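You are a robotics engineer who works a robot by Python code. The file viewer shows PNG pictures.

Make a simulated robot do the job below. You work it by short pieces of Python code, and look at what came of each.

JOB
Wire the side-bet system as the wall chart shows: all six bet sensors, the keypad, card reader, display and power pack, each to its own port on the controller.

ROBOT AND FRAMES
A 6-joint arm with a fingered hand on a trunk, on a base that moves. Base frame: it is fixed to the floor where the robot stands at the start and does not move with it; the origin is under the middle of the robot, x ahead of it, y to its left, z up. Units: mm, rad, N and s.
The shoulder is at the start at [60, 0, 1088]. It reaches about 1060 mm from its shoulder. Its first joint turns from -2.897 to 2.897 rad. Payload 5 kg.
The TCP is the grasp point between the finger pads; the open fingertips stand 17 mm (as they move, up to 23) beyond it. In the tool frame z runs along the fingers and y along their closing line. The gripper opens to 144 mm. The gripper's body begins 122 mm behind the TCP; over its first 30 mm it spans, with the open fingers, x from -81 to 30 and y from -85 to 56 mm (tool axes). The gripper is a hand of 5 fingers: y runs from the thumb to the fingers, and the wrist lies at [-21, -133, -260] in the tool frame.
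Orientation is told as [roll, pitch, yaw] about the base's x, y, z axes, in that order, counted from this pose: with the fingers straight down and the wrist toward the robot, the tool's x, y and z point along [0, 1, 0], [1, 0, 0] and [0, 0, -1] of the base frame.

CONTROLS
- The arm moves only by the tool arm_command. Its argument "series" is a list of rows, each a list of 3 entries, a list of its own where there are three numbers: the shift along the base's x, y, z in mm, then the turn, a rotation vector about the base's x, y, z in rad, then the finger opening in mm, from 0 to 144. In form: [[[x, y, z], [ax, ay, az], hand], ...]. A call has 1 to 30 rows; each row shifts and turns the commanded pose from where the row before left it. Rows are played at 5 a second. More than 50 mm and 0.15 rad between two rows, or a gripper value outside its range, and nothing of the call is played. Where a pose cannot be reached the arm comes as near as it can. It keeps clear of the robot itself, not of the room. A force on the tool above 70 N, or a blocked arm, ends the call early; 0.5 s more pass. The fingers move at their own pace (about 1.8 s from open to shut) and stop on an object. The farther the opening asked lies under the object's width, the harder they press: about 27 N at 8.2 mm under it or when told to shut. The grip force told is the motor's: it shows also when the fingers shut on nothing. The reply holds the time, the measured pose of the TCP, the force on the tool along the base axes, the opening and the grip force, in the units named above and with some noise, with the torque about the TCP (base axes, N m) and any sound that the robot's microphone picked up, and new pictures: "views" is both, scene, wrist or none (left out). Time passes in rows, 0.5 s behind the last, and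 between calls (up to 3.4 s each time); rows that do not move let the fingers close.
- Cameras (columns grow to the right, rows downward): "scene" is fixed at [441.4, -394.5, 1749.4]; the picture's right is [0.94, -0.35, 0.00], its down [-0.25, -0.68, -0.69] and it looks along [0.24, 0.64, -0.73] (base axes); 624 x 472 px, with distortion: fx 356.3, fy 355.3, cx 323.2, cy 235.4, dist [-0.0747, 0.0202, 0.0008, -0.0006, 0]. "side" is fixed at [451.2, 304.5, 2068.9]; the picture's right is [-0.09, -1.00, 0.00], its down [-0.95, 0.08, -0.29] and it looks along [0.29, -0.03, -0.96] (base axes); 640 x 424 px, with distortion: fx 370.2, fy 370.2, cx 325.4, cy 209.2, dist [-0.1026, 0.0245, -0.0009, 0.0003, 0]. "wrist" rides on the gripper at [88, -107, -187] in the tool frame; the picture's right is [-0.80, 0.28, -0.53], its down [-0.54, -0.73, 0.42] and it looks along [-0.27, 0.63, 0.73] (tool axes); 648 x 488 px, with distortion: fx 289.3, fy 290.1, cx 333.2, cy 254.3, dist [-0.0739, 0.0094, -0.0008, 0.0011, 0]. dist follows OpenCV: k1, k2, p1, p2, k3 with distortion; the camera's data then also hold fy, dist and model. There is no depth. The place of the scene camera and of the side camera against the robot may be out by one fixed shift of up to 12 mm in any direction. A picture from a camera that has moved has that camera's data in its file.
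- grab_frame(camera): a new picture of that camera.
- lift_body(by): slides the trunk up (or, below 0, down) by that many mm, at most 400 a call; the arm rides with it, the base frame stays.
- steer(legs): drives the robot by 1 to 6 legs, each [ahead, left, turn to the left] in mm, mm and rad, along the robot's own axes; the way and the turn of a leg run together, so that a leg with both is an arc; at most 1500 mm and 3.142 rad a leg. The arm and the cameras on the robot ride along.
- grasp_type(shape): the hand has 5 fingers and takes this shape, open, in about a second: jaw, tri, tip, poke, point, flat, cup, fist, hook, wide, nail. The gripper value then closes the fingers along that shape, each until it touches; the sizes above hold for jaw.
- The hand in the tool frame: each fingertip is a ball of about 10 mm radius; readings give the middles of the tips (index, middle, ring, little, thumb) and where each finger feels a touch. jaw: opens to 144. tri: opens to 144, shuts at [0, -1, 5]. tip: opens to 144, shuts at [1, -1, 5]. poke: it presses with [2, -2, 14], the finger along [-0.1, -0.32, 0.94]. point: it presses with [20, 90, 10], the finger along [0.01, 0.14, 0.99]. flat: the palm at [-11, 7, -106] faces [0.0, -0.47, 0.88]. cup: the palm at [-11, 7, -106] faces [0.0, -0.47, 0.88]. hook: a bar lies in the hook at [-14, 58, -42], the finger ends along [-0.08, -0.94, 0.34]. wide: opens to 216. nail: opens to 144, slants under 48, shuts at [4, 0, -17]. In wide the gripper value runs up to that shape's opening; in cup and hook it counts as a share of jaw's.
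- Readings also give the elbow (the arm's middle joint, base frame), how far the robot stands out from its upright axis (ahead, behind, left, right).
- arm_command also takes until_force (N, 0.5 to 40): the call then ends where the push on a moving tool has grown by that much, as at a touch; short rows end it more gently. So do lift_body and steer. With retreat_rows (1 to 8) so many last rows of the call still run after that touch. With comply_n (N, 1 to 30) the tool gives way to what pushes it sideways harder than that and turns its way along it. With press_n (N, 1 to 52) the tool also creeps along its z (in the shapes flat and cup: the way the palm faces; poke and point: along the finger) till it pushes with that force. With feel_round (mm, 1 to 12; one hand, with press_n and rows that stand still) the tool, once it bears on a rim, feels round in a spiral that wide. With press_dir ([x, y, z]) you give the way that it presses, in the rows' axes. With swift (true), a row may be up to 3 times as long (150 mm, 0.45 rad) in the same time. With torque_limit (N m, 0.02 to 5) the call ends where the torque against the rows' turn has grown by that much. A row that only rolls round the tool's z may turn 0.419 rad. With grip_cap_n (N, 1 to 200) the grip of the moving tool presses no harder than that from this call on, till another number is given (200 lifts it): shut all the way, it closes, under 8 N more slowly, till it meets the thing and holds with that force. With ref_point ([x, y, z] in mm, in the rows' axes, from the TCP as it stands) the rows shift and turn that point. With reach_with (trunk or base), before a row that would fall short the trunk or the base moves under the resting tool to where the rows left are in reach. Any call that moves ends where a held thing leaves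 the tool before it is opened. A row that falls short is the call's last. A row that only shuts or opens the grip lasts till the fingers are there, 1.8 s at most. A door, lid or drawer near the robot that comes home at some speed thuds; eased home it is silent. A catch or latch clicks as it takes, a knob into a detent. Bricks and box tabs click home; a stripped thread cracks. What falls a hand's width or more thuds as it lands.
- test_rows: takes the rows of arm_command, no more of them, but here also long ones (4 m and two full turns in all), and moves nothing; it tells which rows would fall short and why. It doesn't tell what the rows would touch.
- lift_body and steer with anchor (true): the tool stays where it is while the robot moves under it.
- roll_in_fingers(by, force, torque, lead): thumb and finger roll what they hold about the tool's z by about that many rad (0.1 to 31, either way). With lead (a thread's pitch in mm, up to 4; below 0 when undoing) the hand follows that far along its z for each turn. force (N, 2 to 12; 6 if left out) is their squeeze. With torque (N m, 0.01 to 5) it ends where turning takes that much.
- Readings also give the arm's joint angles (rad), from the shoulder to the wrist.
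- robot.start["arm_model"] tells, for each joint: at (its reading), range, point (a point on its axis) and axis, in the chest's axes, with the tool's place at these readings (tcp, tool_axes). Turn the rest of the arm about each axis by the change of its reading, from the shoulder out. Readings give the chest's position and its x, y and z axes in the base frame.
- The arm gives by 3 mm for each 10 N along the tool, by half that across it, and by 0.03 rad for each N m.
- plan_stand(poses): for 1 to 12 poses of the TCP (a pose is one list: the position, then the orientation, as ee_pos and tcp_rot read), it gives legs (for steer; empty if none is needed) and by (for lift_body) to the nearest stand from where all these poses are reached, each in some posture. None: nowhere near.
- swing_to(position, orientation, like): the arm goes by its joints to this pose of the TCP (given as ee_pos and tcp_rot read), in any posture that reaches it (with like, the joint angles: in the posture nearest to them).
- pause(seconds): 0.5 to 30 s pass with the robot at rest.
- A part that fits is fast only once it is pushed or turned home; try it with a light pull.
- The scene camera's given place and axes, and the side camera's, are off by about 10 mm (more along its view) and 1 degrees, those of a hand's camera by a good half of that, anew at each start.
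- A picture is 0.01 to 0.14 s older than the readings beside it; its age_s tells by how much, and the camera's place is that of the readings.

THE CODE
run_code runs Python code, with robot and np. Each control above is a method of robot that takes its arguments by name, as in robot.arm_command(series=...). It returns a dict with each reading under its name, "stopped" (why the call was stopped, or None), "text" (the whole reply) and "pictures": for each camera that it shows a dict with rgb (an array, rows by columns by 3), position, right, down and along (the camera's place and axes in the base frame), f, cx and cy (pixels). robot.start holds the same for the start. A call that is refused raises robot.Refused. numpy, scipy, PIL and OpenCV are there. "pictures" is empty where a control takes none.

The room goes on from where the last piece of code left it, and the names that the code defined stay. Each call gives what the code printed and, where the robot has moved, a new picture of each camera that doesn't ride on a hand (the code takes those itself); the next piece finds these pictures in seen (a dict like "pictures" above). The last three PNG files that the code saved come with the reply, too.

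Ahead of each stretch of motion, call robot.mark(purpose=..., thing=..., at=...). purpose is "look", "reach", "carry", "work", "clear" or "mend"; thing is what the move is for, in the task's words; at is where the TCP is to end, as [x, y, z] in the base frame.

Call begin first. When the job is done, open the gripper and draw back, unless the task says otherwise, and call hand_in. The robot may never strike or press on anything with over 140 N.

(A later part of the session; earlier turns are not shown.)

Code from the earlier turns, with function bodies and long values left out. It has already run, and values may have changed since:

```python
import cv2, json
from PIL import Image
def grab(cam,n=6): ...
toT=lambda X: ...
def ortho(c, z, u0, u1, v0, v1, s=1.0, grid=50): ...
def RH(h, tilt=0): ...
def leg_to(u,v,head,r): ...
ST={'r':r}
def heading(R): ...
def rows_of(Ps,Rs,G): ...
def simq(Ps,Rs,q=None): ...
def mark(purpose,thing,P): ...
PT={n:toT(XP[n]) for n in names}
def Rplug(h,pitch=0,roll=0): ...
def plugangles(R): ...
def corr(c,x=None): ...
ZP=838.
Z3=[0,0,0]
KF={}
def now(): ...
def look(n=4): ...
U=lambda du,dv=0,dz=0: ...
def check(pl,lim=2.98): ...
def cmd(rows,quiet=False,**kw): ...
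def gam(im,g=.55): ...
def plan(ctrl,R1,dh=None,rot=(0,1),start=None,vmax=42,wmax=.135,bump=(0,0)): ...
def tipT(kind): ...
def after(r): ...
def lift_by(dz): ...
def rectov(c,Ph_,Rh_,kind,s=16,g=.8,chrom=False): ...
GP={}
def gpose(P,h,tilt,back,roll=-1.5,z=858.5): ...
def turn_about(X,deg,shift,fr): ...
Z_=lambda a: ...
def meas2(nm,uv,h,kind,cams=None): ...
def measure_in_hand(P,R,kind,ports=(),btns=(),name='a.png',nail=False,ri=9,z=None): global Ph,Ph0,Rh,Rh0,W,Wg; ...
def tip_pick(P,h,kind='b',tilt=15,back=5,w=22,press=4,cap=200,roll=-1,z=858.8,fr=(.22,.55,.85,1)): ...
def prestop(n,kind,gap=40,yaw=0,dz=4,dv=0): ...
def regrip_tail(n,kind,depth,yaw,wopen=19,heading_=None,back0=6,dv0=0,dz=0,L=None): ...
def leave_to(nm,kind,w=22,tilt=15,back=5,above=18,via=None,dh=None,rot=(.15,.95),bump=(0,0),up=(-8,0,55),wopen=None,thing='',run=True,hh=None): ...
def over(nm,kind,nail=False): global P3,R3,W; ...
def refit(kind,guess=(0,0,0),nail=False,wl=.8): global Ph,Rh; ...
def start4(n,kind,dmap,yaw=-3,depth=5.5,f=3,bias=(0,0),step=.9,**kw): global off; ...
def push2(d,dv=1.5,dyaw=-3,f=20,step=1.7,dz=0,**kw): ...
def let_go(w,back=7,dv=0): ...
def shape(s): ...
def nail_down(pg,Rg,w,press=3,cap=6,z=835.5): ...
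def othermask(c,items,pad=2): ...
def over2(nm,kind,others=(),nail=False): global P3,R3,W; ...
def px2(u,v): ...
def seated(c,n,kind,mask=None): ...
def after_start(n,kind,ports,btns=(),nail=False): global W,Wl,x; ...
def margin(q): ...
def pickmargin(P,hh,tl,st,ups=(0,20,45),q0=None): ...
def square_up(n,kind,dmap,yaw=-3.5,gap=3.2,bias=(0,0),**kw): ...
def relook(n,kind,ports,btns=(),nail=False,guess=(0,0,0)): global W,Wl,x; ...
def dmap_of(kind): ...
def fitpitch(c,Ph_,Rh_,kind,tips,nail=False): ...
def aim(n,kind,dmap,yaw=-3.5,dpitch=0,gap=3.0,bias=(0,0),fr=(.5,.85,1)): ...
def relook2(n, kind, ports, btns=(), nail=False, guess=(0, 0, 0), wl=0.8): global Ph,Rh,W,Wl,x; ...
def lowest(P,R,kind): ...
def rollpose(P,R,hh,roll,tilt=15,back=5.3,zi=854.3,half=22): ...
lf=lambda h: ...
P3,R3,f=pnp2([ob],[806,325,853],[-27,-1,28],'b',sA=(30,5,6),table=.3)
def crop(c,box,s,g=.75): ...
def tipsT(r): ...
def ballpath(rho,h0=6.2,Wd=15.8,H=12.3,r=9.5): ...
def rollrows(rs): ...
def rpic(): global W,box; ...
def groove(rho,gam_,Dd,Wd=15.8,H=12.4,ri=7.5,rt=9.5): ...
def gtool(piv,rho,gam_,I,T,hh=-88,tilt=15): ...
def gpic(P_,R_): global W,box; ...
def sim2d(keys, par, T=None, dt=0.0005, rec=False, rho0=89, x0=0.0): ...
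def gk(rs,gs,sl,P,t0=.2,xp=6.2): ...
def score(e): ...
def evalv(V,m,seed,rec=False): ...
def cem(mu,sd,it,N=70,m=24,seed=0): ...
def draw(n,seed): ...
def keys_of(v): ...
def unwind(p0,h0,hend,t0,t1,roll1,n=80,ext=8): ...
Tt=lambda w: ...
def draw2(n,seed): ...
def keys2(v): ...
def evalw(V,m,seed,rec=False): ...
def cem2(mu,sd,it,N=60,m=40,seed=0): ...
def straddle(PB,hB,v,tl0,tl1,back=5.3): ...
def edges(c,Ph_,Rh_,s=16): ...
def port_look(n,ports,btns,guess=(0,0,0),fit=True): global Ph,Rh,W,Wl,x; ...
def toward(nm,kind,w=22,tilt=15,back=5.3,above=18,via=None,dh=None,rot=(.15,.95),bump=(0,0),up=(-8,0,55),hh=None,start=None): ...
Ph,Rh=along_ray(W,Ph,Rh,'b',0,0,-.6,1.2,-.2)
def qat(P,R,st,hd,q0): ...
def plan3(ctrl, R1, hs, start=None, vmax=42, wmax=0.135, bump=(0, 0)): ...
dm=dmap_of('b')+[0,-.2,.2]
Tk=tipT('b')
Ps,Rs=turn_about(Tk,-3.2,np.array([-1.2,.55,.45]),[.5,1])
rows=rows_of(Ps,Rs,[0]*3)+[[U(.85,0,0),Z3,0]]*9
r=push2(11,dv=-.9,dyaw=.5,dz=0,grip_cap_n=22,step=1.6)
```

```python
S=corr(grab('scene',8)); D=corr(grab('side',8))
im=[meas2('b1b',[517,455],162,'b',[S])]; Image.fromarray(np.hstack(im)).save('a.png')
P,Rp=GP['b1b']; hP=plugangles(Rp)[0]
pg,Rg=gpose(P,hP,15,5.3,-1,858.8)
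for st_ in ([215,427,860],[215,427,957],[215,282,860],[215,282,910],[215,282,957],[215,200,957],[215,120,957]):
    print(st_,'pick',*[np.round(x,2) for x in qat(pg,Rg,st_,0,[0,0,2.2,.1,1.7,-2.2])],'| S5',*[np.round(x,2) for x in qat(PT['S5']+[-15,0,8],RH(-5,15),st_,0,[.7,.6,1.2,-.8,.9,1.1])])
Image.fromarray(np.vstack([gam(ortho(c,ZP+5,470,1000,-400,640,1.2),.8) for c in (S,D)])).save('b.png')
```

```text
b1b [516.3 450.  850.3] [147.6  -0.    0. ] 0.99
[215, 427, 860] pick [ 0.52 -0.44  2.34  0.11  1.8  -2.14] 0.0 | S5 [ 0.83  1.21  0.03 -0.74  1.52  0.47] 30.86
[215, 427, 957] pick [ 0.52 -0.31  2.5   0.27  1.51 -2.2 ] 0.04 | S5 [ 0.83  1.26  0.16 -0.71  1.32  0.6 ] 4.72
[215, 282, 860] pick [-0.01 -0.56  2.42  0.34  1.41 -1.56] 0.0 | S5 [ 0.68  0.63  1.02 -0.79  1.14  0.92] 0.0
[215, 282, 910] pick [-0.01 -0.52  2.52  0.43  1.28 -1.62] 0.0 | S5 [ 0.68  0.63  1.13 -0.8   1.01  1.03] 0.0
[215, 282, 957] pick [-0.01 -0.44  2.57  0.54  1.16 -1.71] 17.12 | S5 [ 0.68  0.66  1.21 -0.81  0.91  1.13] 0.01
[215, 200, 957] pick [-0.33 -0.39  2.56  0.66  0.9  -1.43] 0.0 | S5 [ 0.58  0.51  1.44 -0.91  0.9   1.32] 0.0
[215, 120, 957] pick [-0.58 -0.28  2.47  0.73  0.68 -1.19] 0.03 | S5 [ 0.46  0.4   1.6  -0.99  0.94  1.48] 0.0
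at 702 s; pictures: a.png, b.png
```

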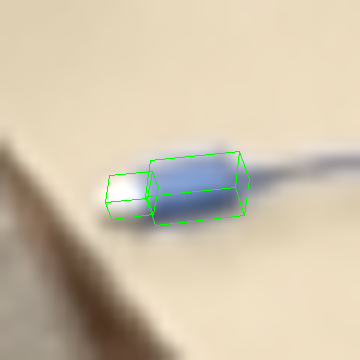

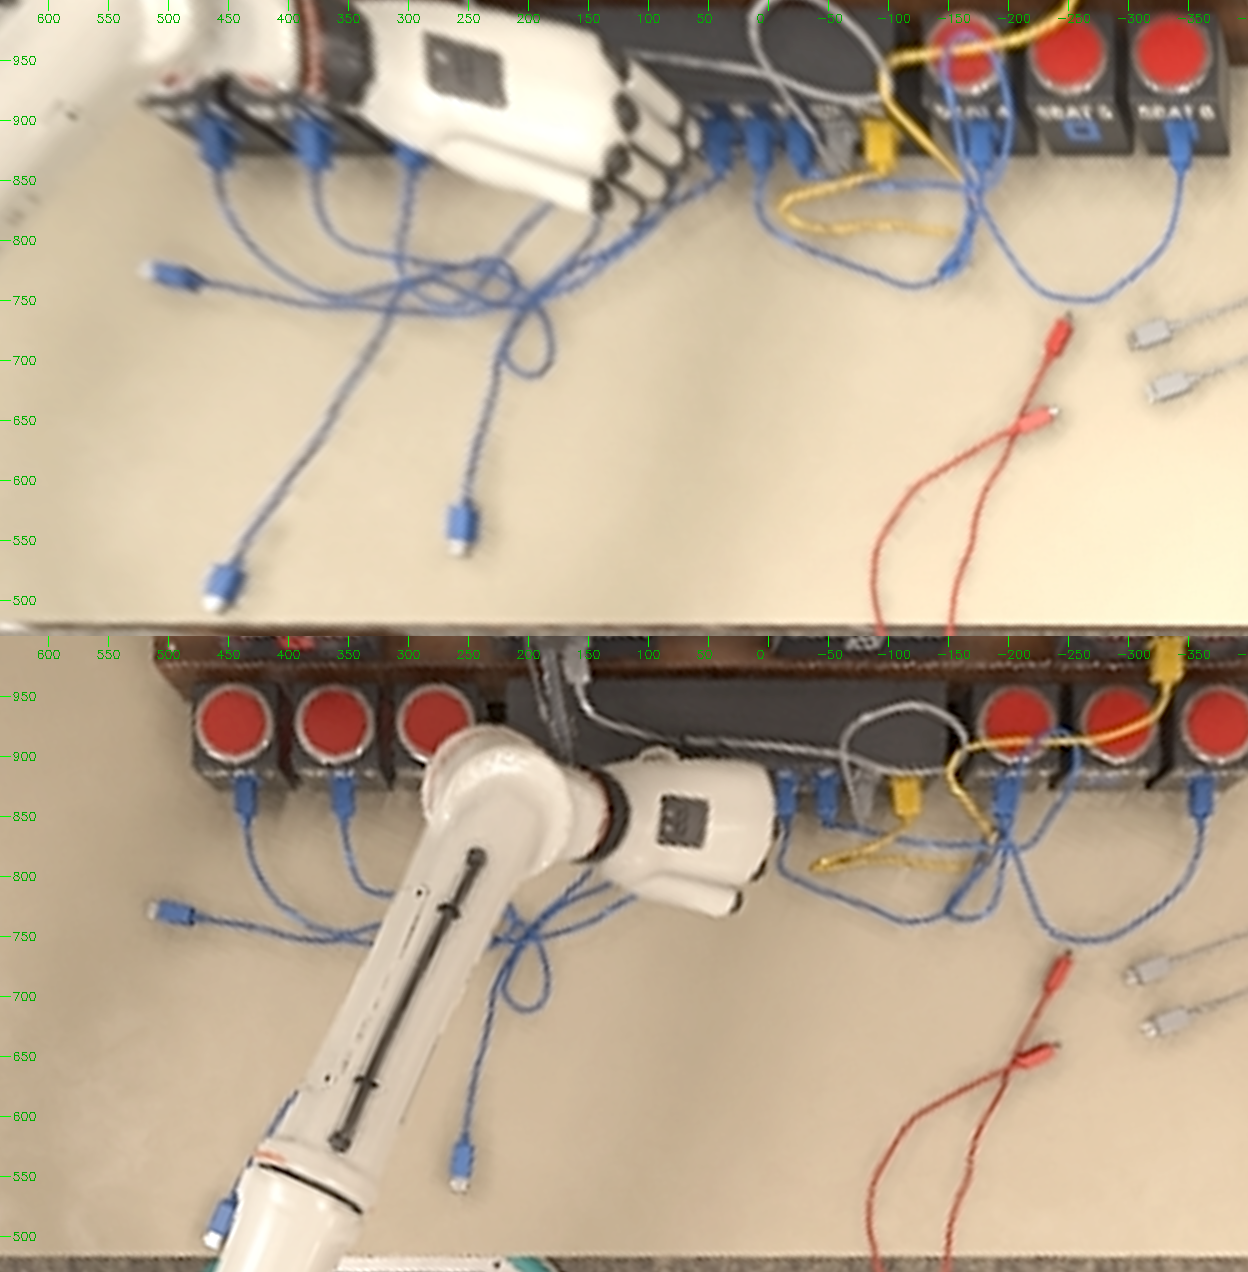

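```python
GP['b1b']=(np.array([516.,451,850.3]),Rplug(153))
p,R=now(); st0=(p+[-6,2,0],R)
for b_ in [0,10,18]:
    pl,pg=toward('b1b','b',bump=(b_,0),up=(-25,0,70),rot=(.15,.97),start=st0,via=[np.array([640,330,930.])]); print(b_); check(pl)
print(robot.test_rows(series=rows_of(np.vstack([p,pl[0]]),np.concatenate([[R],pl[1]]),[21]*(len(pl[0])+1)))['text'])
```

```text
0
rows 24 maxerr 0.0 max dq 0.28 qmax [0.69 0.32 2.27 0.29 1.92 1.31] qmin [ 0.34 -0.57  1.47 -1.01  0.85 -2.2 ] end [ 0.48 -0.41  2.27  0.06  1.88 -2.2 ]
10
rows 24 maxerr 0.0 max dq 0.24 qmax [0.6  0.32 2.27 0.12 1.91 1.31] qmin [ 0.36 -0.45  1.47 -1.01  0.99 -2.2 ] end [ 0.48 -0.41  2.27  0.06  1.88 -2.2 ]
18
rows 24 maxerr 0.0 max dq 0.23 qmax [0.57 0.32 2.27 0.06 1.91 1.31] qmin [ 0.36 -0.42  1.47 -1.01  1.06 -2.2 ] end [ 0.48 -0.41  2.27  0.06  1.88 -2.2 ]
every row is in reach
fingertips at the last pose, as now bent (base frame): [[326.0, 623.0, 872.0], [361.0, 599.0, 954.0], [386.0, 593.0, 957.0], [404.0, 589.0, 960.0], [327.0, 592.0, 872.0]]
at 702 s; pictures: scene, side
```

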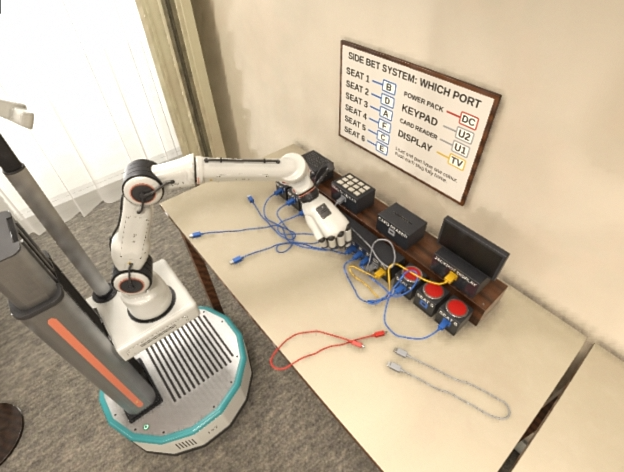

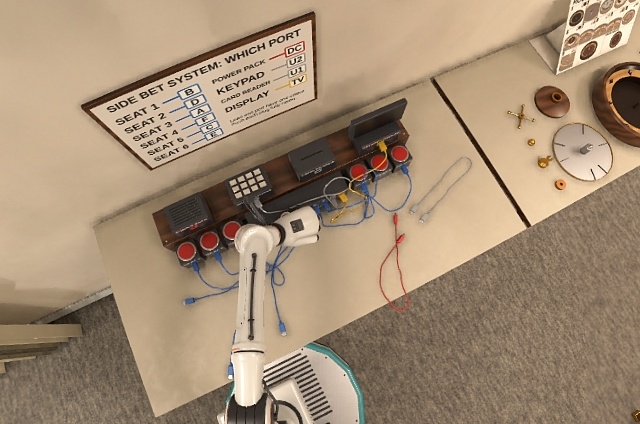

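```python
let_go(17,back=6.5,dv=2)
pl,pg=toward('b1b','b',bump=(8,0),up=(-25,0,70),rot=(.15,.97),via=[np.array([640,330,930.])])
if check(pl):
    mark('reach','blue lead plug for Seat 5',pg)
    G=[17]*5+[22]*(len(pl[0])-5); r=cmd(rows_of(pl[0],pl[1],G))
    over2('b1b','b')
```

```text
t 703.2 stop None | tcp [849.48  60.6  886.42] h -7.04 z-axis [14.48 -2.6 ] | [1.3, -0.8, 0.7] [-0.05, -0.03, -0.03] 16.2 0.2 q [ 0.41  0.3   1.5  -1.    1.19  1.32]
    ['touch: [[2.0, 19.7, 6.0], -, -, -, -]', "joints allow a turn about the tool's z of: [1.047, -0.873]"]
rows 24 maxerr 0.0 max dq 0.24 qmax [0.63 0.3  2.27 0.14 1.93 1.32] qmin [ 0.36 -0.47  1.5  -1.01  0.97 -2.21] end [ 0.49 -0.41  2.27  0.05  1.9  -2.21]
   !! pose jump [ 147.07 -174.49   54.25]
   !! turn jump [-0.03  0.14 -1.73]
t 706.6 stop None | tcp [670.33 274.63 931.05] h 51.81 z-axis [ 4.35 15.64] | [0.6, -0.9, -0.7] [0.01, 0.02, -0.01] 23.4 0.1 q [ 0.56 -0.42  2.11 -0.06  1.04 -0.18]
    ["out of reach, approached as far as the arm can: row 11 (row 11: the arm would meet the robot's body; short by 12.0 mm and 0.087 rad)", "joints allow a turn about the tool's z of: [2.269, -1.92]"]
Traceback (most recent call last):
  File "code416", line 6, in <module>
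    over2('b1b','b')
    ~~~~~^^^^^^^^^^^
  File "code250", line 19, in over2
    P3,R3,d3,e=fitplug(W,np.r_[P[:2],ZP+DIM[kind][2]/2],Rp,kind,masks=[m]); print('over',P3,plugangles(R3),round(e,2)); overlay(W,P3,R3,kind,'a.png',s=8)
               ~~~~~~~^^^^^^^^^^^^^^^^^^^^^^^^^^^^^^^^^^^^^^^^^^^^^^^^^^^^
  File "code34", line 15, in fitplug
    uv=projT(c,P+np.vstack(plugparts(d,kind)[:2])@R.T); pd=pad+(sig-.7)*3; gx,gy=window(c,uv,pd+1)
                                                                                 ~~~~~~^^^^^^^^^^^
  File "code13", line 22, in window
    gy,gx=np.mgrid[y0:y1+1,x0:x1+1]; return gx.ravel(),gy.ravel()
          ~~~~~~~~^^^^^^^^^^^^^^^^^
ValueError: negative dimensions are not allowed
at 707 s; pictures: scene, side, c.png
```

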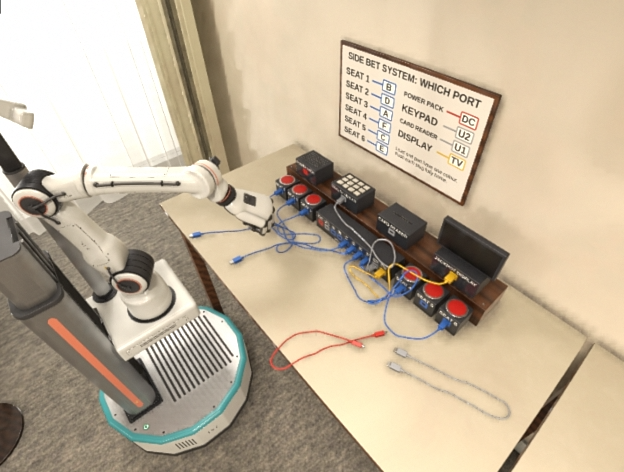

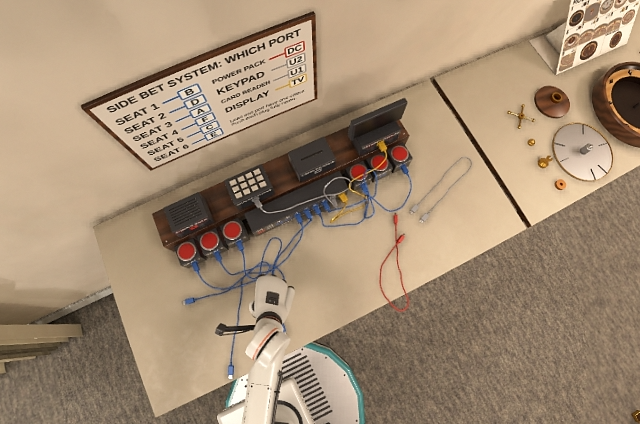

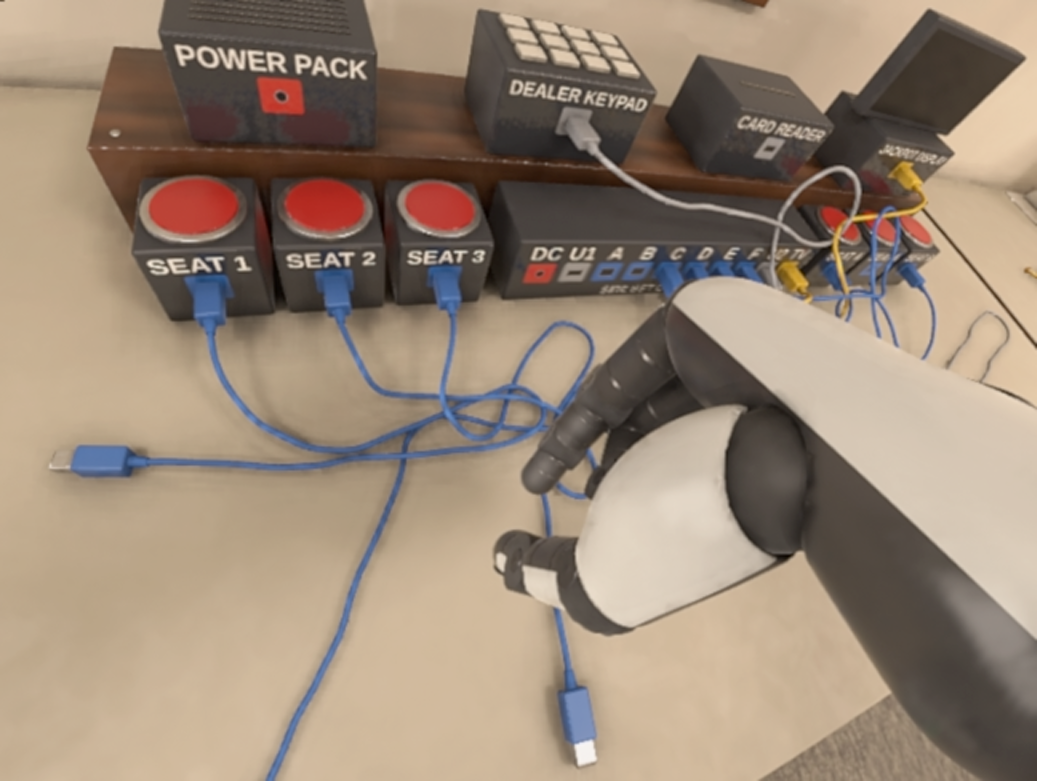

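```python
W=look(16)
Image.fromarray(crop(W,(195,185,385,320),7,.7)).save('a.png')
S=corr(grab('scene',10)); D=corr(grab('side',10))
Image.fromarray(np.vstack([gam(ortho(c,ZP+5,660,880,20,420,3.2),.8) for c in (D,S)])).save('b.png')
print(KF['p'],KF['true'][0],toT(ST['r']['ee_pos']))
```

```text
[670.33 274.63 931.05] [670.33 274.63 931.05] [670.04 274.57 930.4 ]
at 707 s; pictures: a.png, b.png
```

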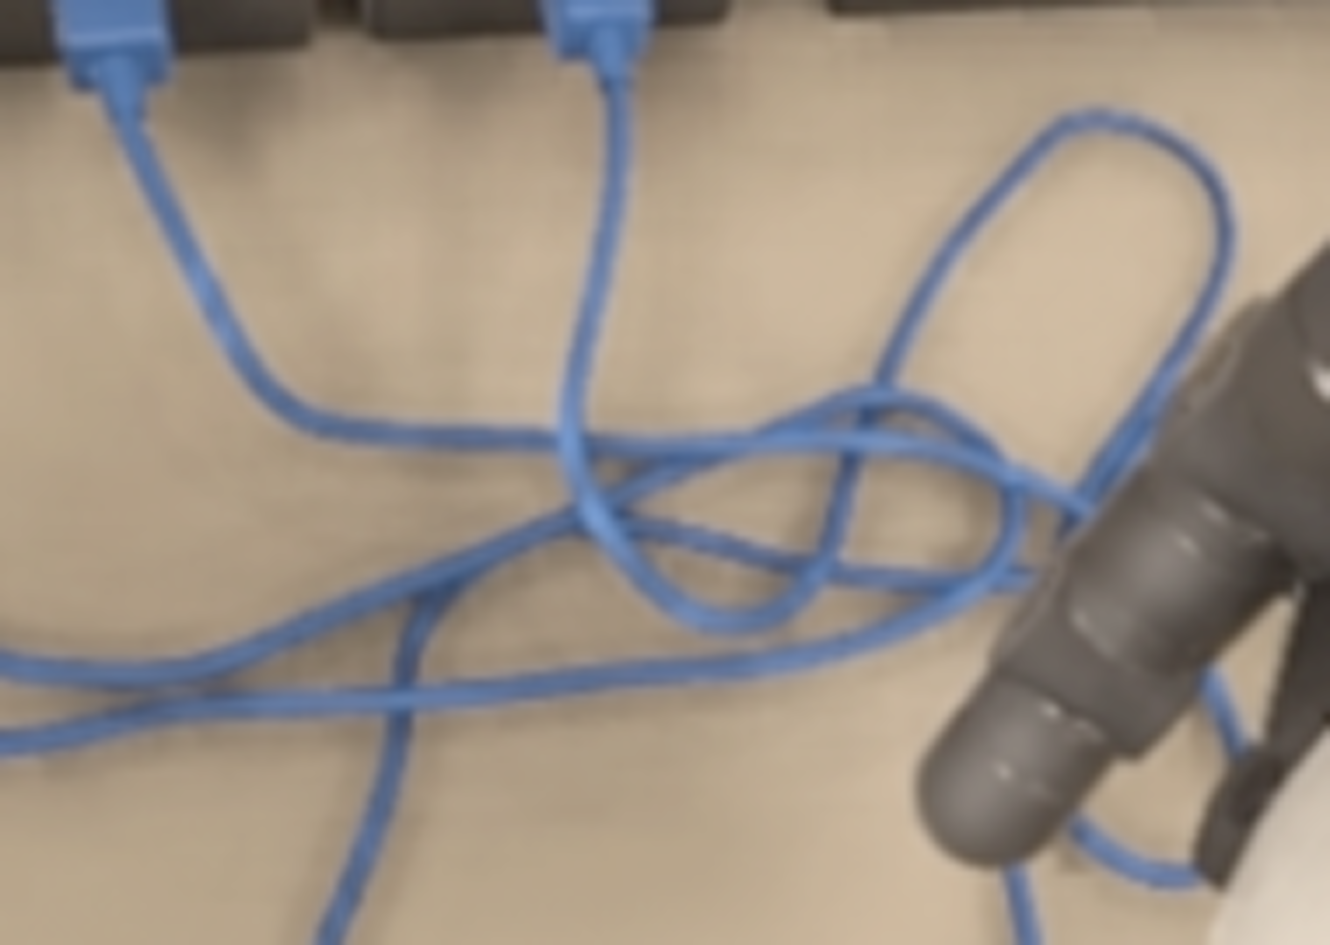

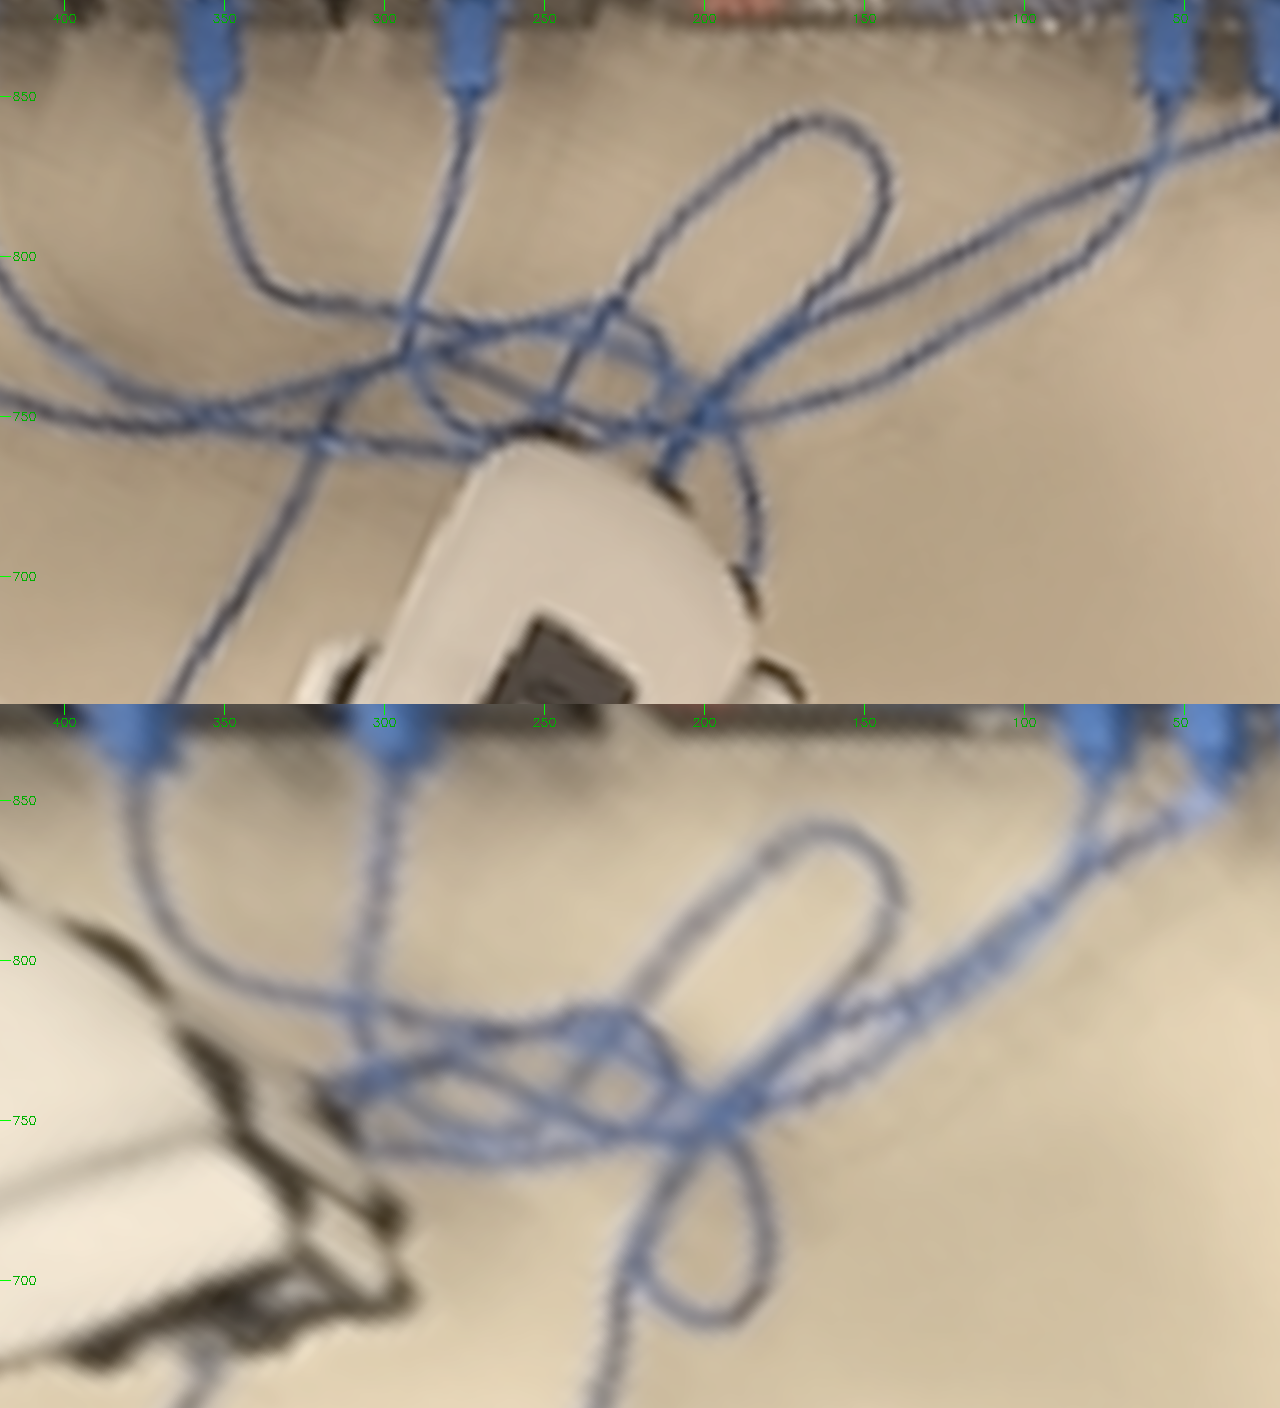

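```python
def trial(pl,G,quiet=False):
    rows=rows_of(pl[0],pl[1],G if hasattr(G,'__len__') else [G]*len(pl[0])); t=robot.test_rows(series=rows[:30])['text']; ok=t.startswith('every row is in reach')
    if not quiet: print('   test:',t.split('\n')[0][:300])
    return ok,rows
D=corr(grab('side',10)); Image.fromarray(meas2('b1b',[516,453],153,'b')).save('a.png')
P,Rp=GP['b1b']; hP=plugangles(Rp)[0]; pg,Rg=gpose(P,hP,15,5.3,-1,858.8); p,R=now(); pa=pg+[0,0,18]
pl=plan([np.array([675,340,932.]),np.array([600,420,925.]),pa+[5,0,35],pa],Rg,rot=(0,1),wmax=.145,bump=(8,0)); check(pl); ok,rows=trial(pl,22)
print(np.c_[pl[0].round(0),[round(heading(x)) for x in pl[1]]])
```

```text
b1b [515.6 453.1 850.3] [153.9  -0.    0. ] 1.01
rows 14 maxerr 0.0 max dq 0.18 qmax [ 0.56 -0.39  2.27  0.08  1.89 -0.18] qmin [ 0.45 -0.49  2.08 -0.06  1.04 -2.21] end [ 0.47 -0.41  2.27  0.05  1.89 -2.21]
   test: would fall short: row 9, 10, 11 (row 9: the arm would meet the robot's body; short by 22.0 mm and 0.14 rad; another posture of the arm reaches the last pose; with reach_with the robot looks for a place from which the rows are in reach)
[[670. 275. 931.  52.]
 [670. 283. 931.  55.]
 [668. 299. 931.  61.]
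 [661. 320. 930.  69.]
 [651. 341. 929.  77.]
 [637. 362. 927.  85.]
 [620. 381. 925.  93.]
 [603. 399. 921. 102.]
 [584. 414. 917. 110.]
 [567. 427. 912. 119.]
 [551. 438. 905. 127.]
 [538. 445. 898. 136.]
 [528. 450. 889. 144.]
 [524. 451. 881. 151.]
 [523. 451. 877. 154.]]
at 707 s; pictures: scene, side, a.png
```

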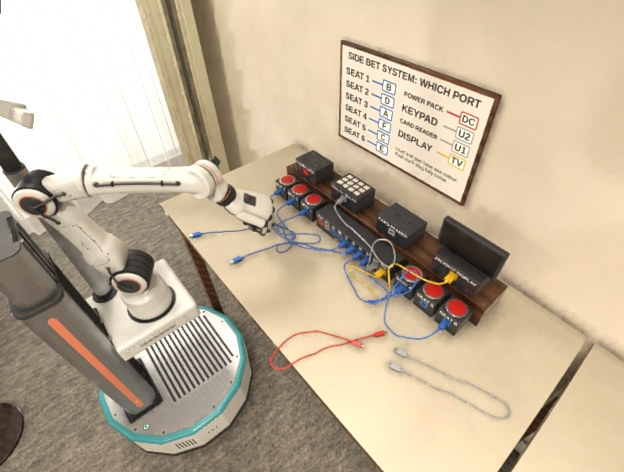

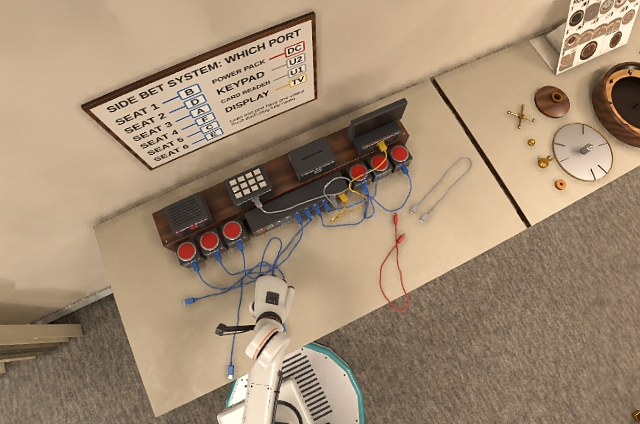

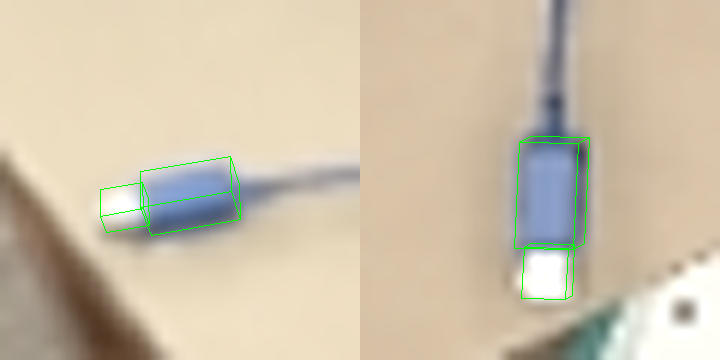

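```python
pl=plan([np.array([680,345,932.]),np.array([655,430,920.]),pa+[35,-3,35],pa],Rg,rot=(0,1),wmax=.145,bump=(10,0))
pl=plan3([np.array([678,345,932.]),np.array([640,430,920.]),pa+[30,-3,40],pa],Rg,[(0,heading(R)),(.3,88),(.6,130),(.85,151),(1,hP)],wmax=.145,bump=(9,0)); check(pl); ok,rows=trial(pl,22)
print(np.c_[pl[0].round(0),[round(heading(x)) for x in pl[1]],simq(pl[0],pl[1])[0][:,:3].round(2)])
print(trial((np.array([p,pg]),np.array([R,Rg])),22)[0])
```

```text
rows 15 maxerr 0.0 max dq 0.18 qmax [ 0.56 -0.29  2.27  0.08  1.9  -0.18] qmin [ 0.42 -0.42  2.01 -0.06  1.04 -2.21] end [ 0.47 -0.41  2.27  0.05  1.89 -2.21]
   test: every row is in reach
[[670.   275.   931.    52.     0.56  -0.42   2.11]
 [671.   282.   931.    55.     0.55  -0.41   2.1 ]
 [671.   297.   931.    61.     0.55  -0.39   2.08]
 [669.   315.   930.    68.     0.53  -0.36   2.05]
 [665.   333.   929.    76.     0.51  -0.34   2.03]
 [659.   350.   928.    84.     0.49  -0.32   2.02]
 [652.   366.   926.    91.     0.47  -0.31   2.01]
 [644.   379.   925.    99.     0.46  -0.3    2.01]
 [635.   391.   923.   107.     0.44  -0.29   2.01]
 [625.   403.   921.   116.     0.43  -0.3    2.02]
 [612.   414.   918.   124.     0.42  -0.3    2.04]
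 [597.   425.   914.   132.     0.42  -0.32   2.07]
 [579.   435.   909.   140.     0.43  -0.33   2.11]
 [557.   444.   901.   149.     0.44  -0.35   2.15]
 [533.   450.   887.   153.     0.46  -0.39   2.23]
 [523.   451.   877.   154.     0.47  -0.41   2.27]]
   test: would fall short: row 1 (row 1: the arm would meet the robot's body; short by 239.0 mm and 1.745 rad; another posture of the arm reaches the last pose; with reach_with the robot looks for a place from which the rows are in reach)
False
at 707 s; pictures: scene, side
```

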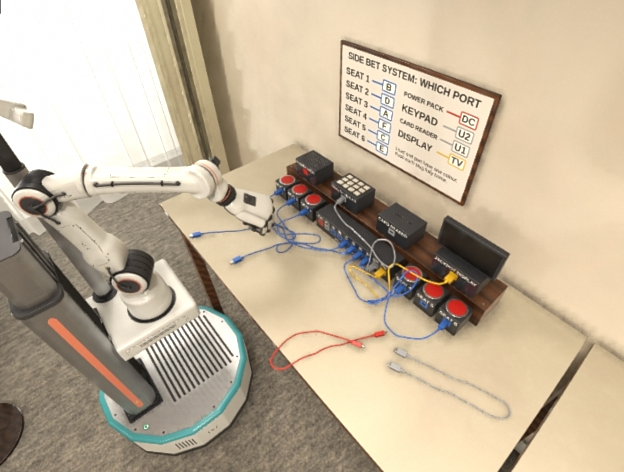

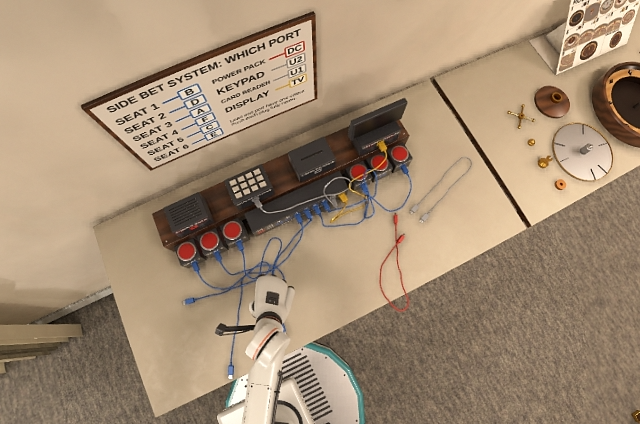

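```python
t=robot.test_rows(series=rows+[[U(0,0,-19),Z3,22],[U(-3,0,0),Z3,22],[U(3,0,20),Z3,22],[U(0,-5,25),Z3,22]])['text']; print(t.split('\n')[0])
if ok and t.startswith('every'):
    mark('reach','blue lead plug for Seat 5',pg); r=cmd(rows); over2('b1b','b')
```

```text
every row is in reach
t 710.1 stop None | tcp [522.62 451.47 876.63] h 153.92 z-axis [-12.76   7.43] | [0.1, 0.5, -1.1] [0.03, 0.0, -0.02] 23.4 0.2 q [ 0.48 -0.41  2.27  0.05  1.9  -2.22]
    ["joints allow a turn about the tool's z of: [0.0, -0.698]"]
over [514.99 455.   849.96] [154.02  -0.     0.  ] 0.95
at 710 s; pictures: scene, side, c.png, a.png
```

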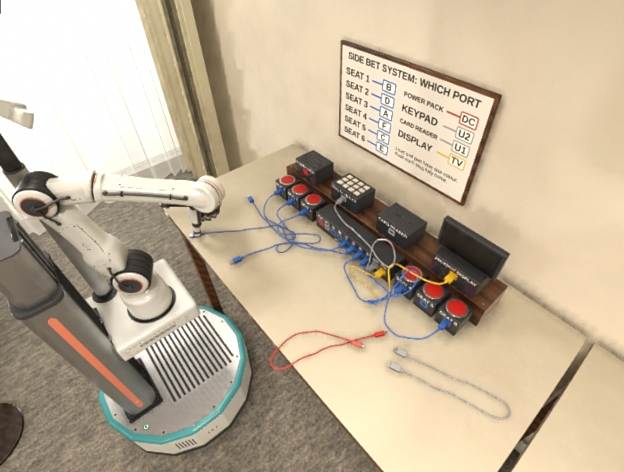

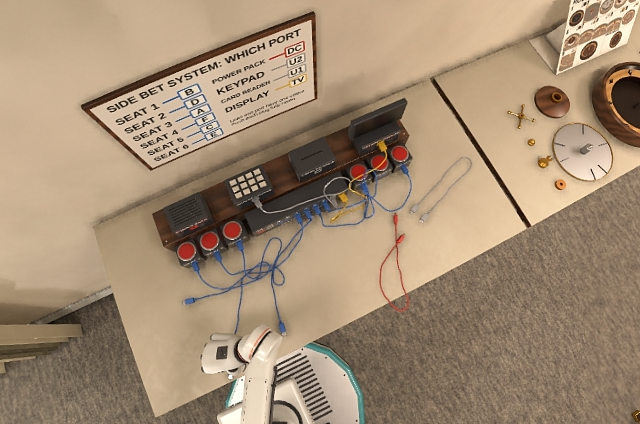

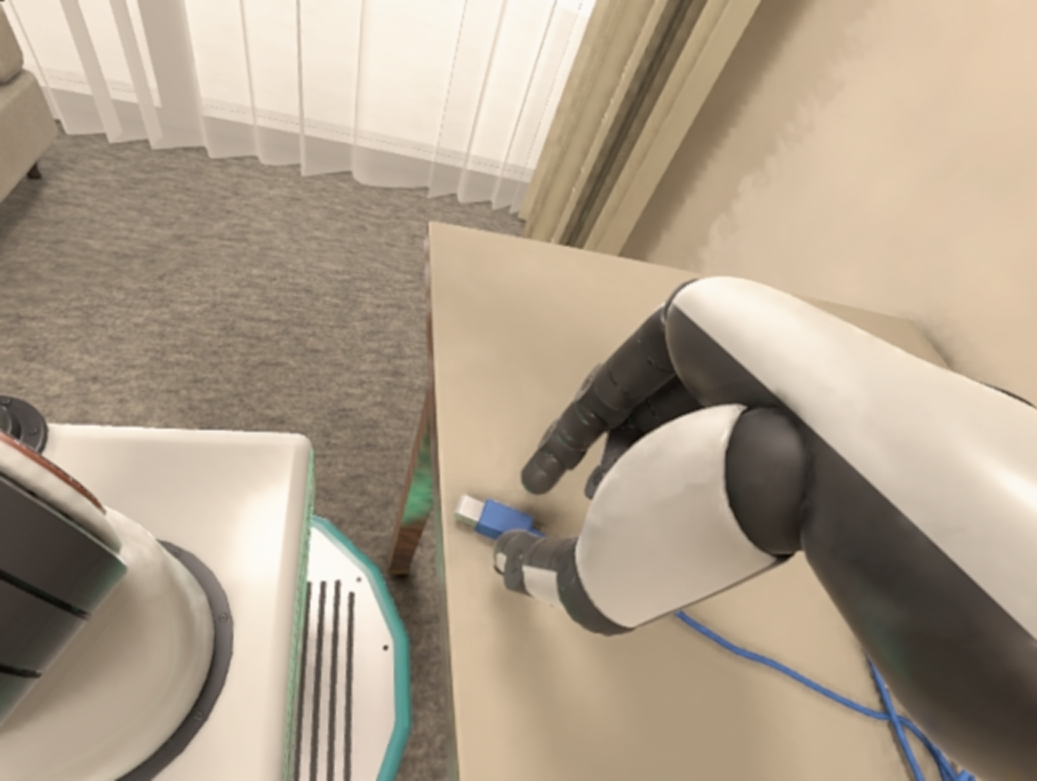

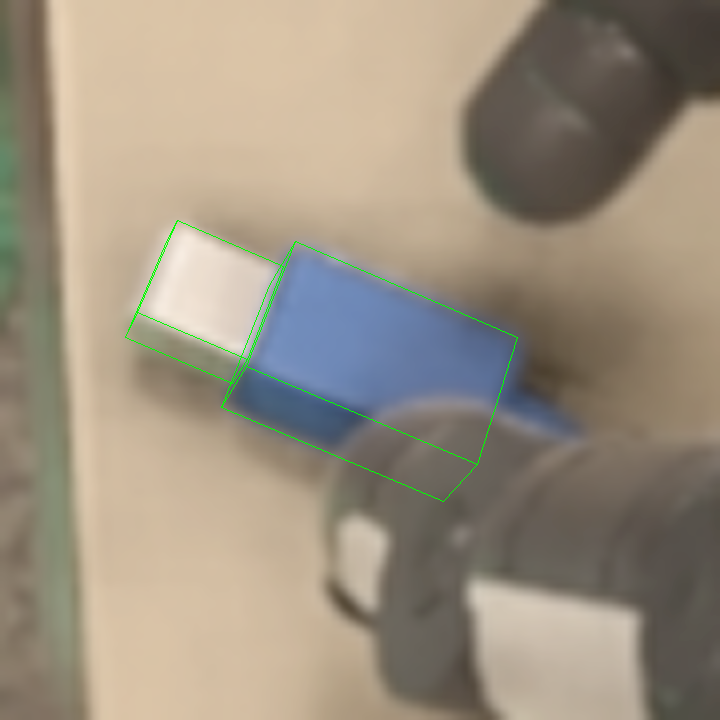

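```python
hP=plugangles(R3)[0]; pg,Rg=gpose(P3,hP,15,5.3,-1,858.8)
mark('reach','blue lead plug for Seat 5',pg)
r=tip_pick(P3,hP,back=5.3,w=22)
measure_in_hand(P3,R3,'b')
print(ST['r']['touch'],ST['r']['grip_force'],ST['r']['gripper_width'])
print({k:[int(x) for x in v] for k,v in edges(W,Ph,Rh).items()})
```

```text
t 711.2 stop None | tcp [522.5  453.34 859.07] h 153.96 z-axis [-12.9    7.41] | [-0.5, 0.0, 0.5] [0.01, 0.02, -0.02] 23.4 0.0 q [ 0.47 -0.4   2.31  0.08  1.84 -2.21]
    ["joints allow a turn about the tool's z of: [0.0, -0.698]"]
t 712.9 stop None | tcp [522.7  453.29 857.7 ] h 153.94 z-axis [-12.89   7.41] | [0.2, -0.6, 3.1] [-0.07, 0.0, 0.01] 12.0 21.4 q [ 0.47 -0.4   2.31  0.08  1.84 -2.21]
    ['mean force: [0.12, -0.92, 2.3]', 'touch: [[0.6, 8.8, 5.1], -, -, -, [-0.5, -9.0, 6.1]]', "joints allow a turn about the tool's z of: [0.0, -0.698]"]
[0.7, 15.7, 5.2] [0.0, -16.3, 4.3] [-0.  -0.6  3.1] true [523.07 453.06 858.38] read [523.3 452.  858.4]
plug [516.3  457.01 849.96] [157.06  -0.     0.  ] 1.17 Ph [ 5.37  0.4  10.16] yaw in hand 3.1
[[0.6, 8.8, 5.1], None, None, None, [-0.5, -9.0, 6.1]] 21.4 12.0
{'front': [270, 271, 274, 280, 281, 281, 282, 281], 'left': [190, 188, 189], 'right': [528, 527, 525, 524]}
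at 713 s; pictures: scene, side, a.png
```

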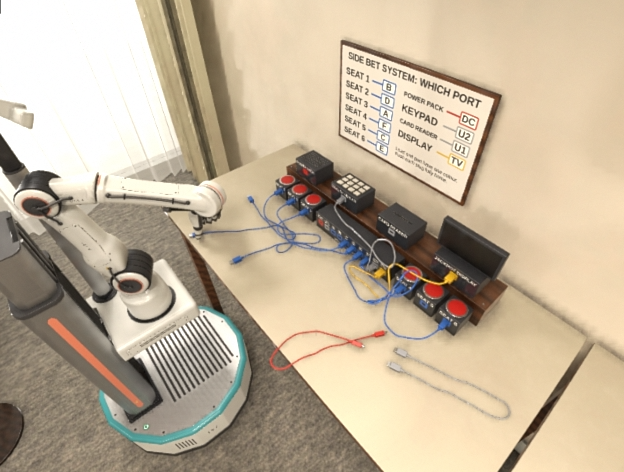

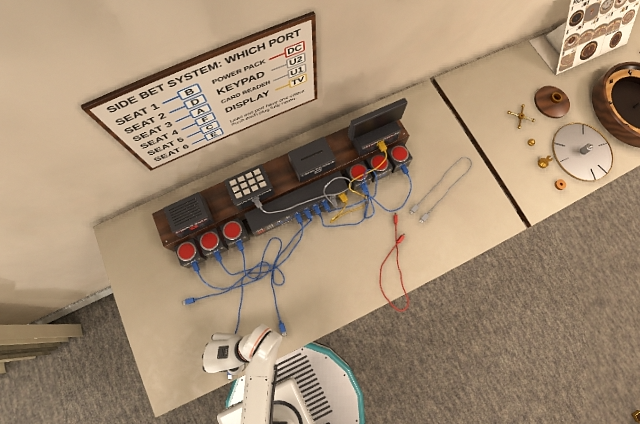

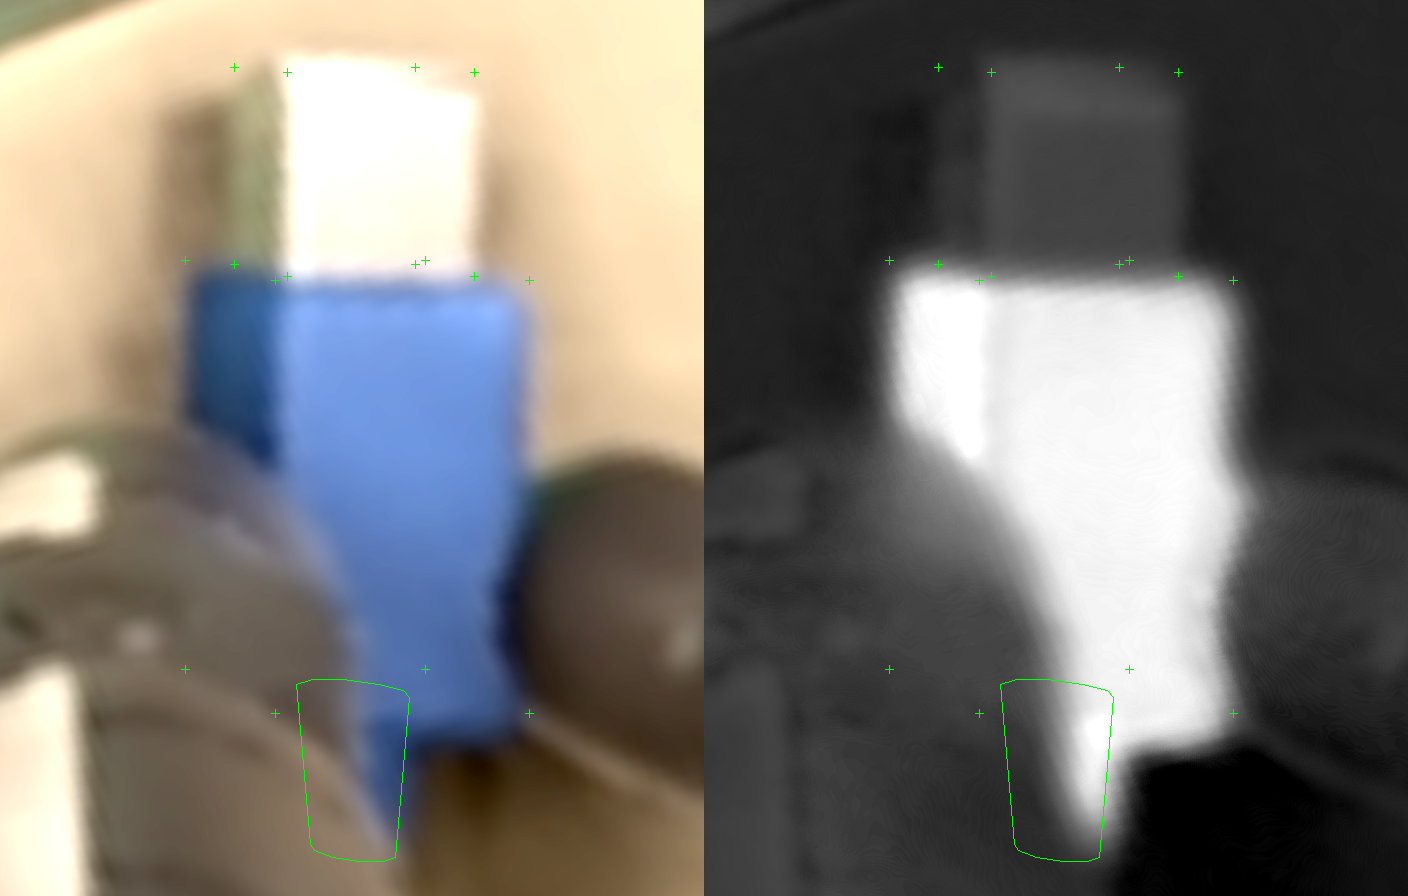

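```python
pt,Rt=prestop('S5','b',gap=11,yaw=-2,dz=.5,dv=1)
mark('carry','blue lead plug to Seat 5',pt)
r=lift_by(90.)
if not r['stopped']:
    r=robot.steer(legs=[leg_to(215.3,282,ST['r']['robot x, y, heading'][2],ST['r'])]); after(r); print(toT(r['chest position']),r['robot x, y, heading'],r['fingertips'][0],r['fingertips'][4])
W=look(10); Image.fromarray(np.hstack([rectov(W,Ph,Rh,'b'),rectov(W,Ph,Rh,'b',chrom=True)])).save('a.png')
Image.fromarray(cv2.resize(gam(W['rgb'],.8),None,fx=1.6,fy=1.6,interpolation=cv2.INTER_CUBIC)).save('c.png')
S=corr(grab('scene',6)); D=corr(grab('side',6))
Image.fromarray(np.vstack([gam(ortho(c,ZP+5,470,900,-400,640,1.2),.8) for c in (S,D)])).save('b.png')
```

```text
t 714.6 stop None | tcp [522.49 453.49 946.01] h 153.90 z-axis [-12.89   7.41] | [-0.2, 0.3, 0.6] [-0.01, -0.02, 0.01] 10.9 12.1 q [ 0.47 -0.4   2.31  0.08  1.83 -2.21]
    ['touch: [[1.3, 9.3, 4.4], -, -, -, [0.3, -6.7, 4.0]]']
t 716.1 stop None | tcp [526.49 309.03 946.81] h 153.83 z-axis [-12.85   7.46] | [-0.7, 0.3, -0.2] [-0.04, 0.01, 0.02] 12.5 11.5 q [ 0.47 -0.4   2.31  0.08  1.83 -2.21]
    ['touch: [[0.9, 8.0, 5.3], -, -, -, [1.4, -8.2, 3.4]]']
[217.28 283.65 948.6 ] [101.5, 342.5, 0.363] [2.4, 14.8, 5.7] [1.4, -15.6, 4.0]
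at 716 s; pictures: scene, side, a.png, c.png, b.png
```

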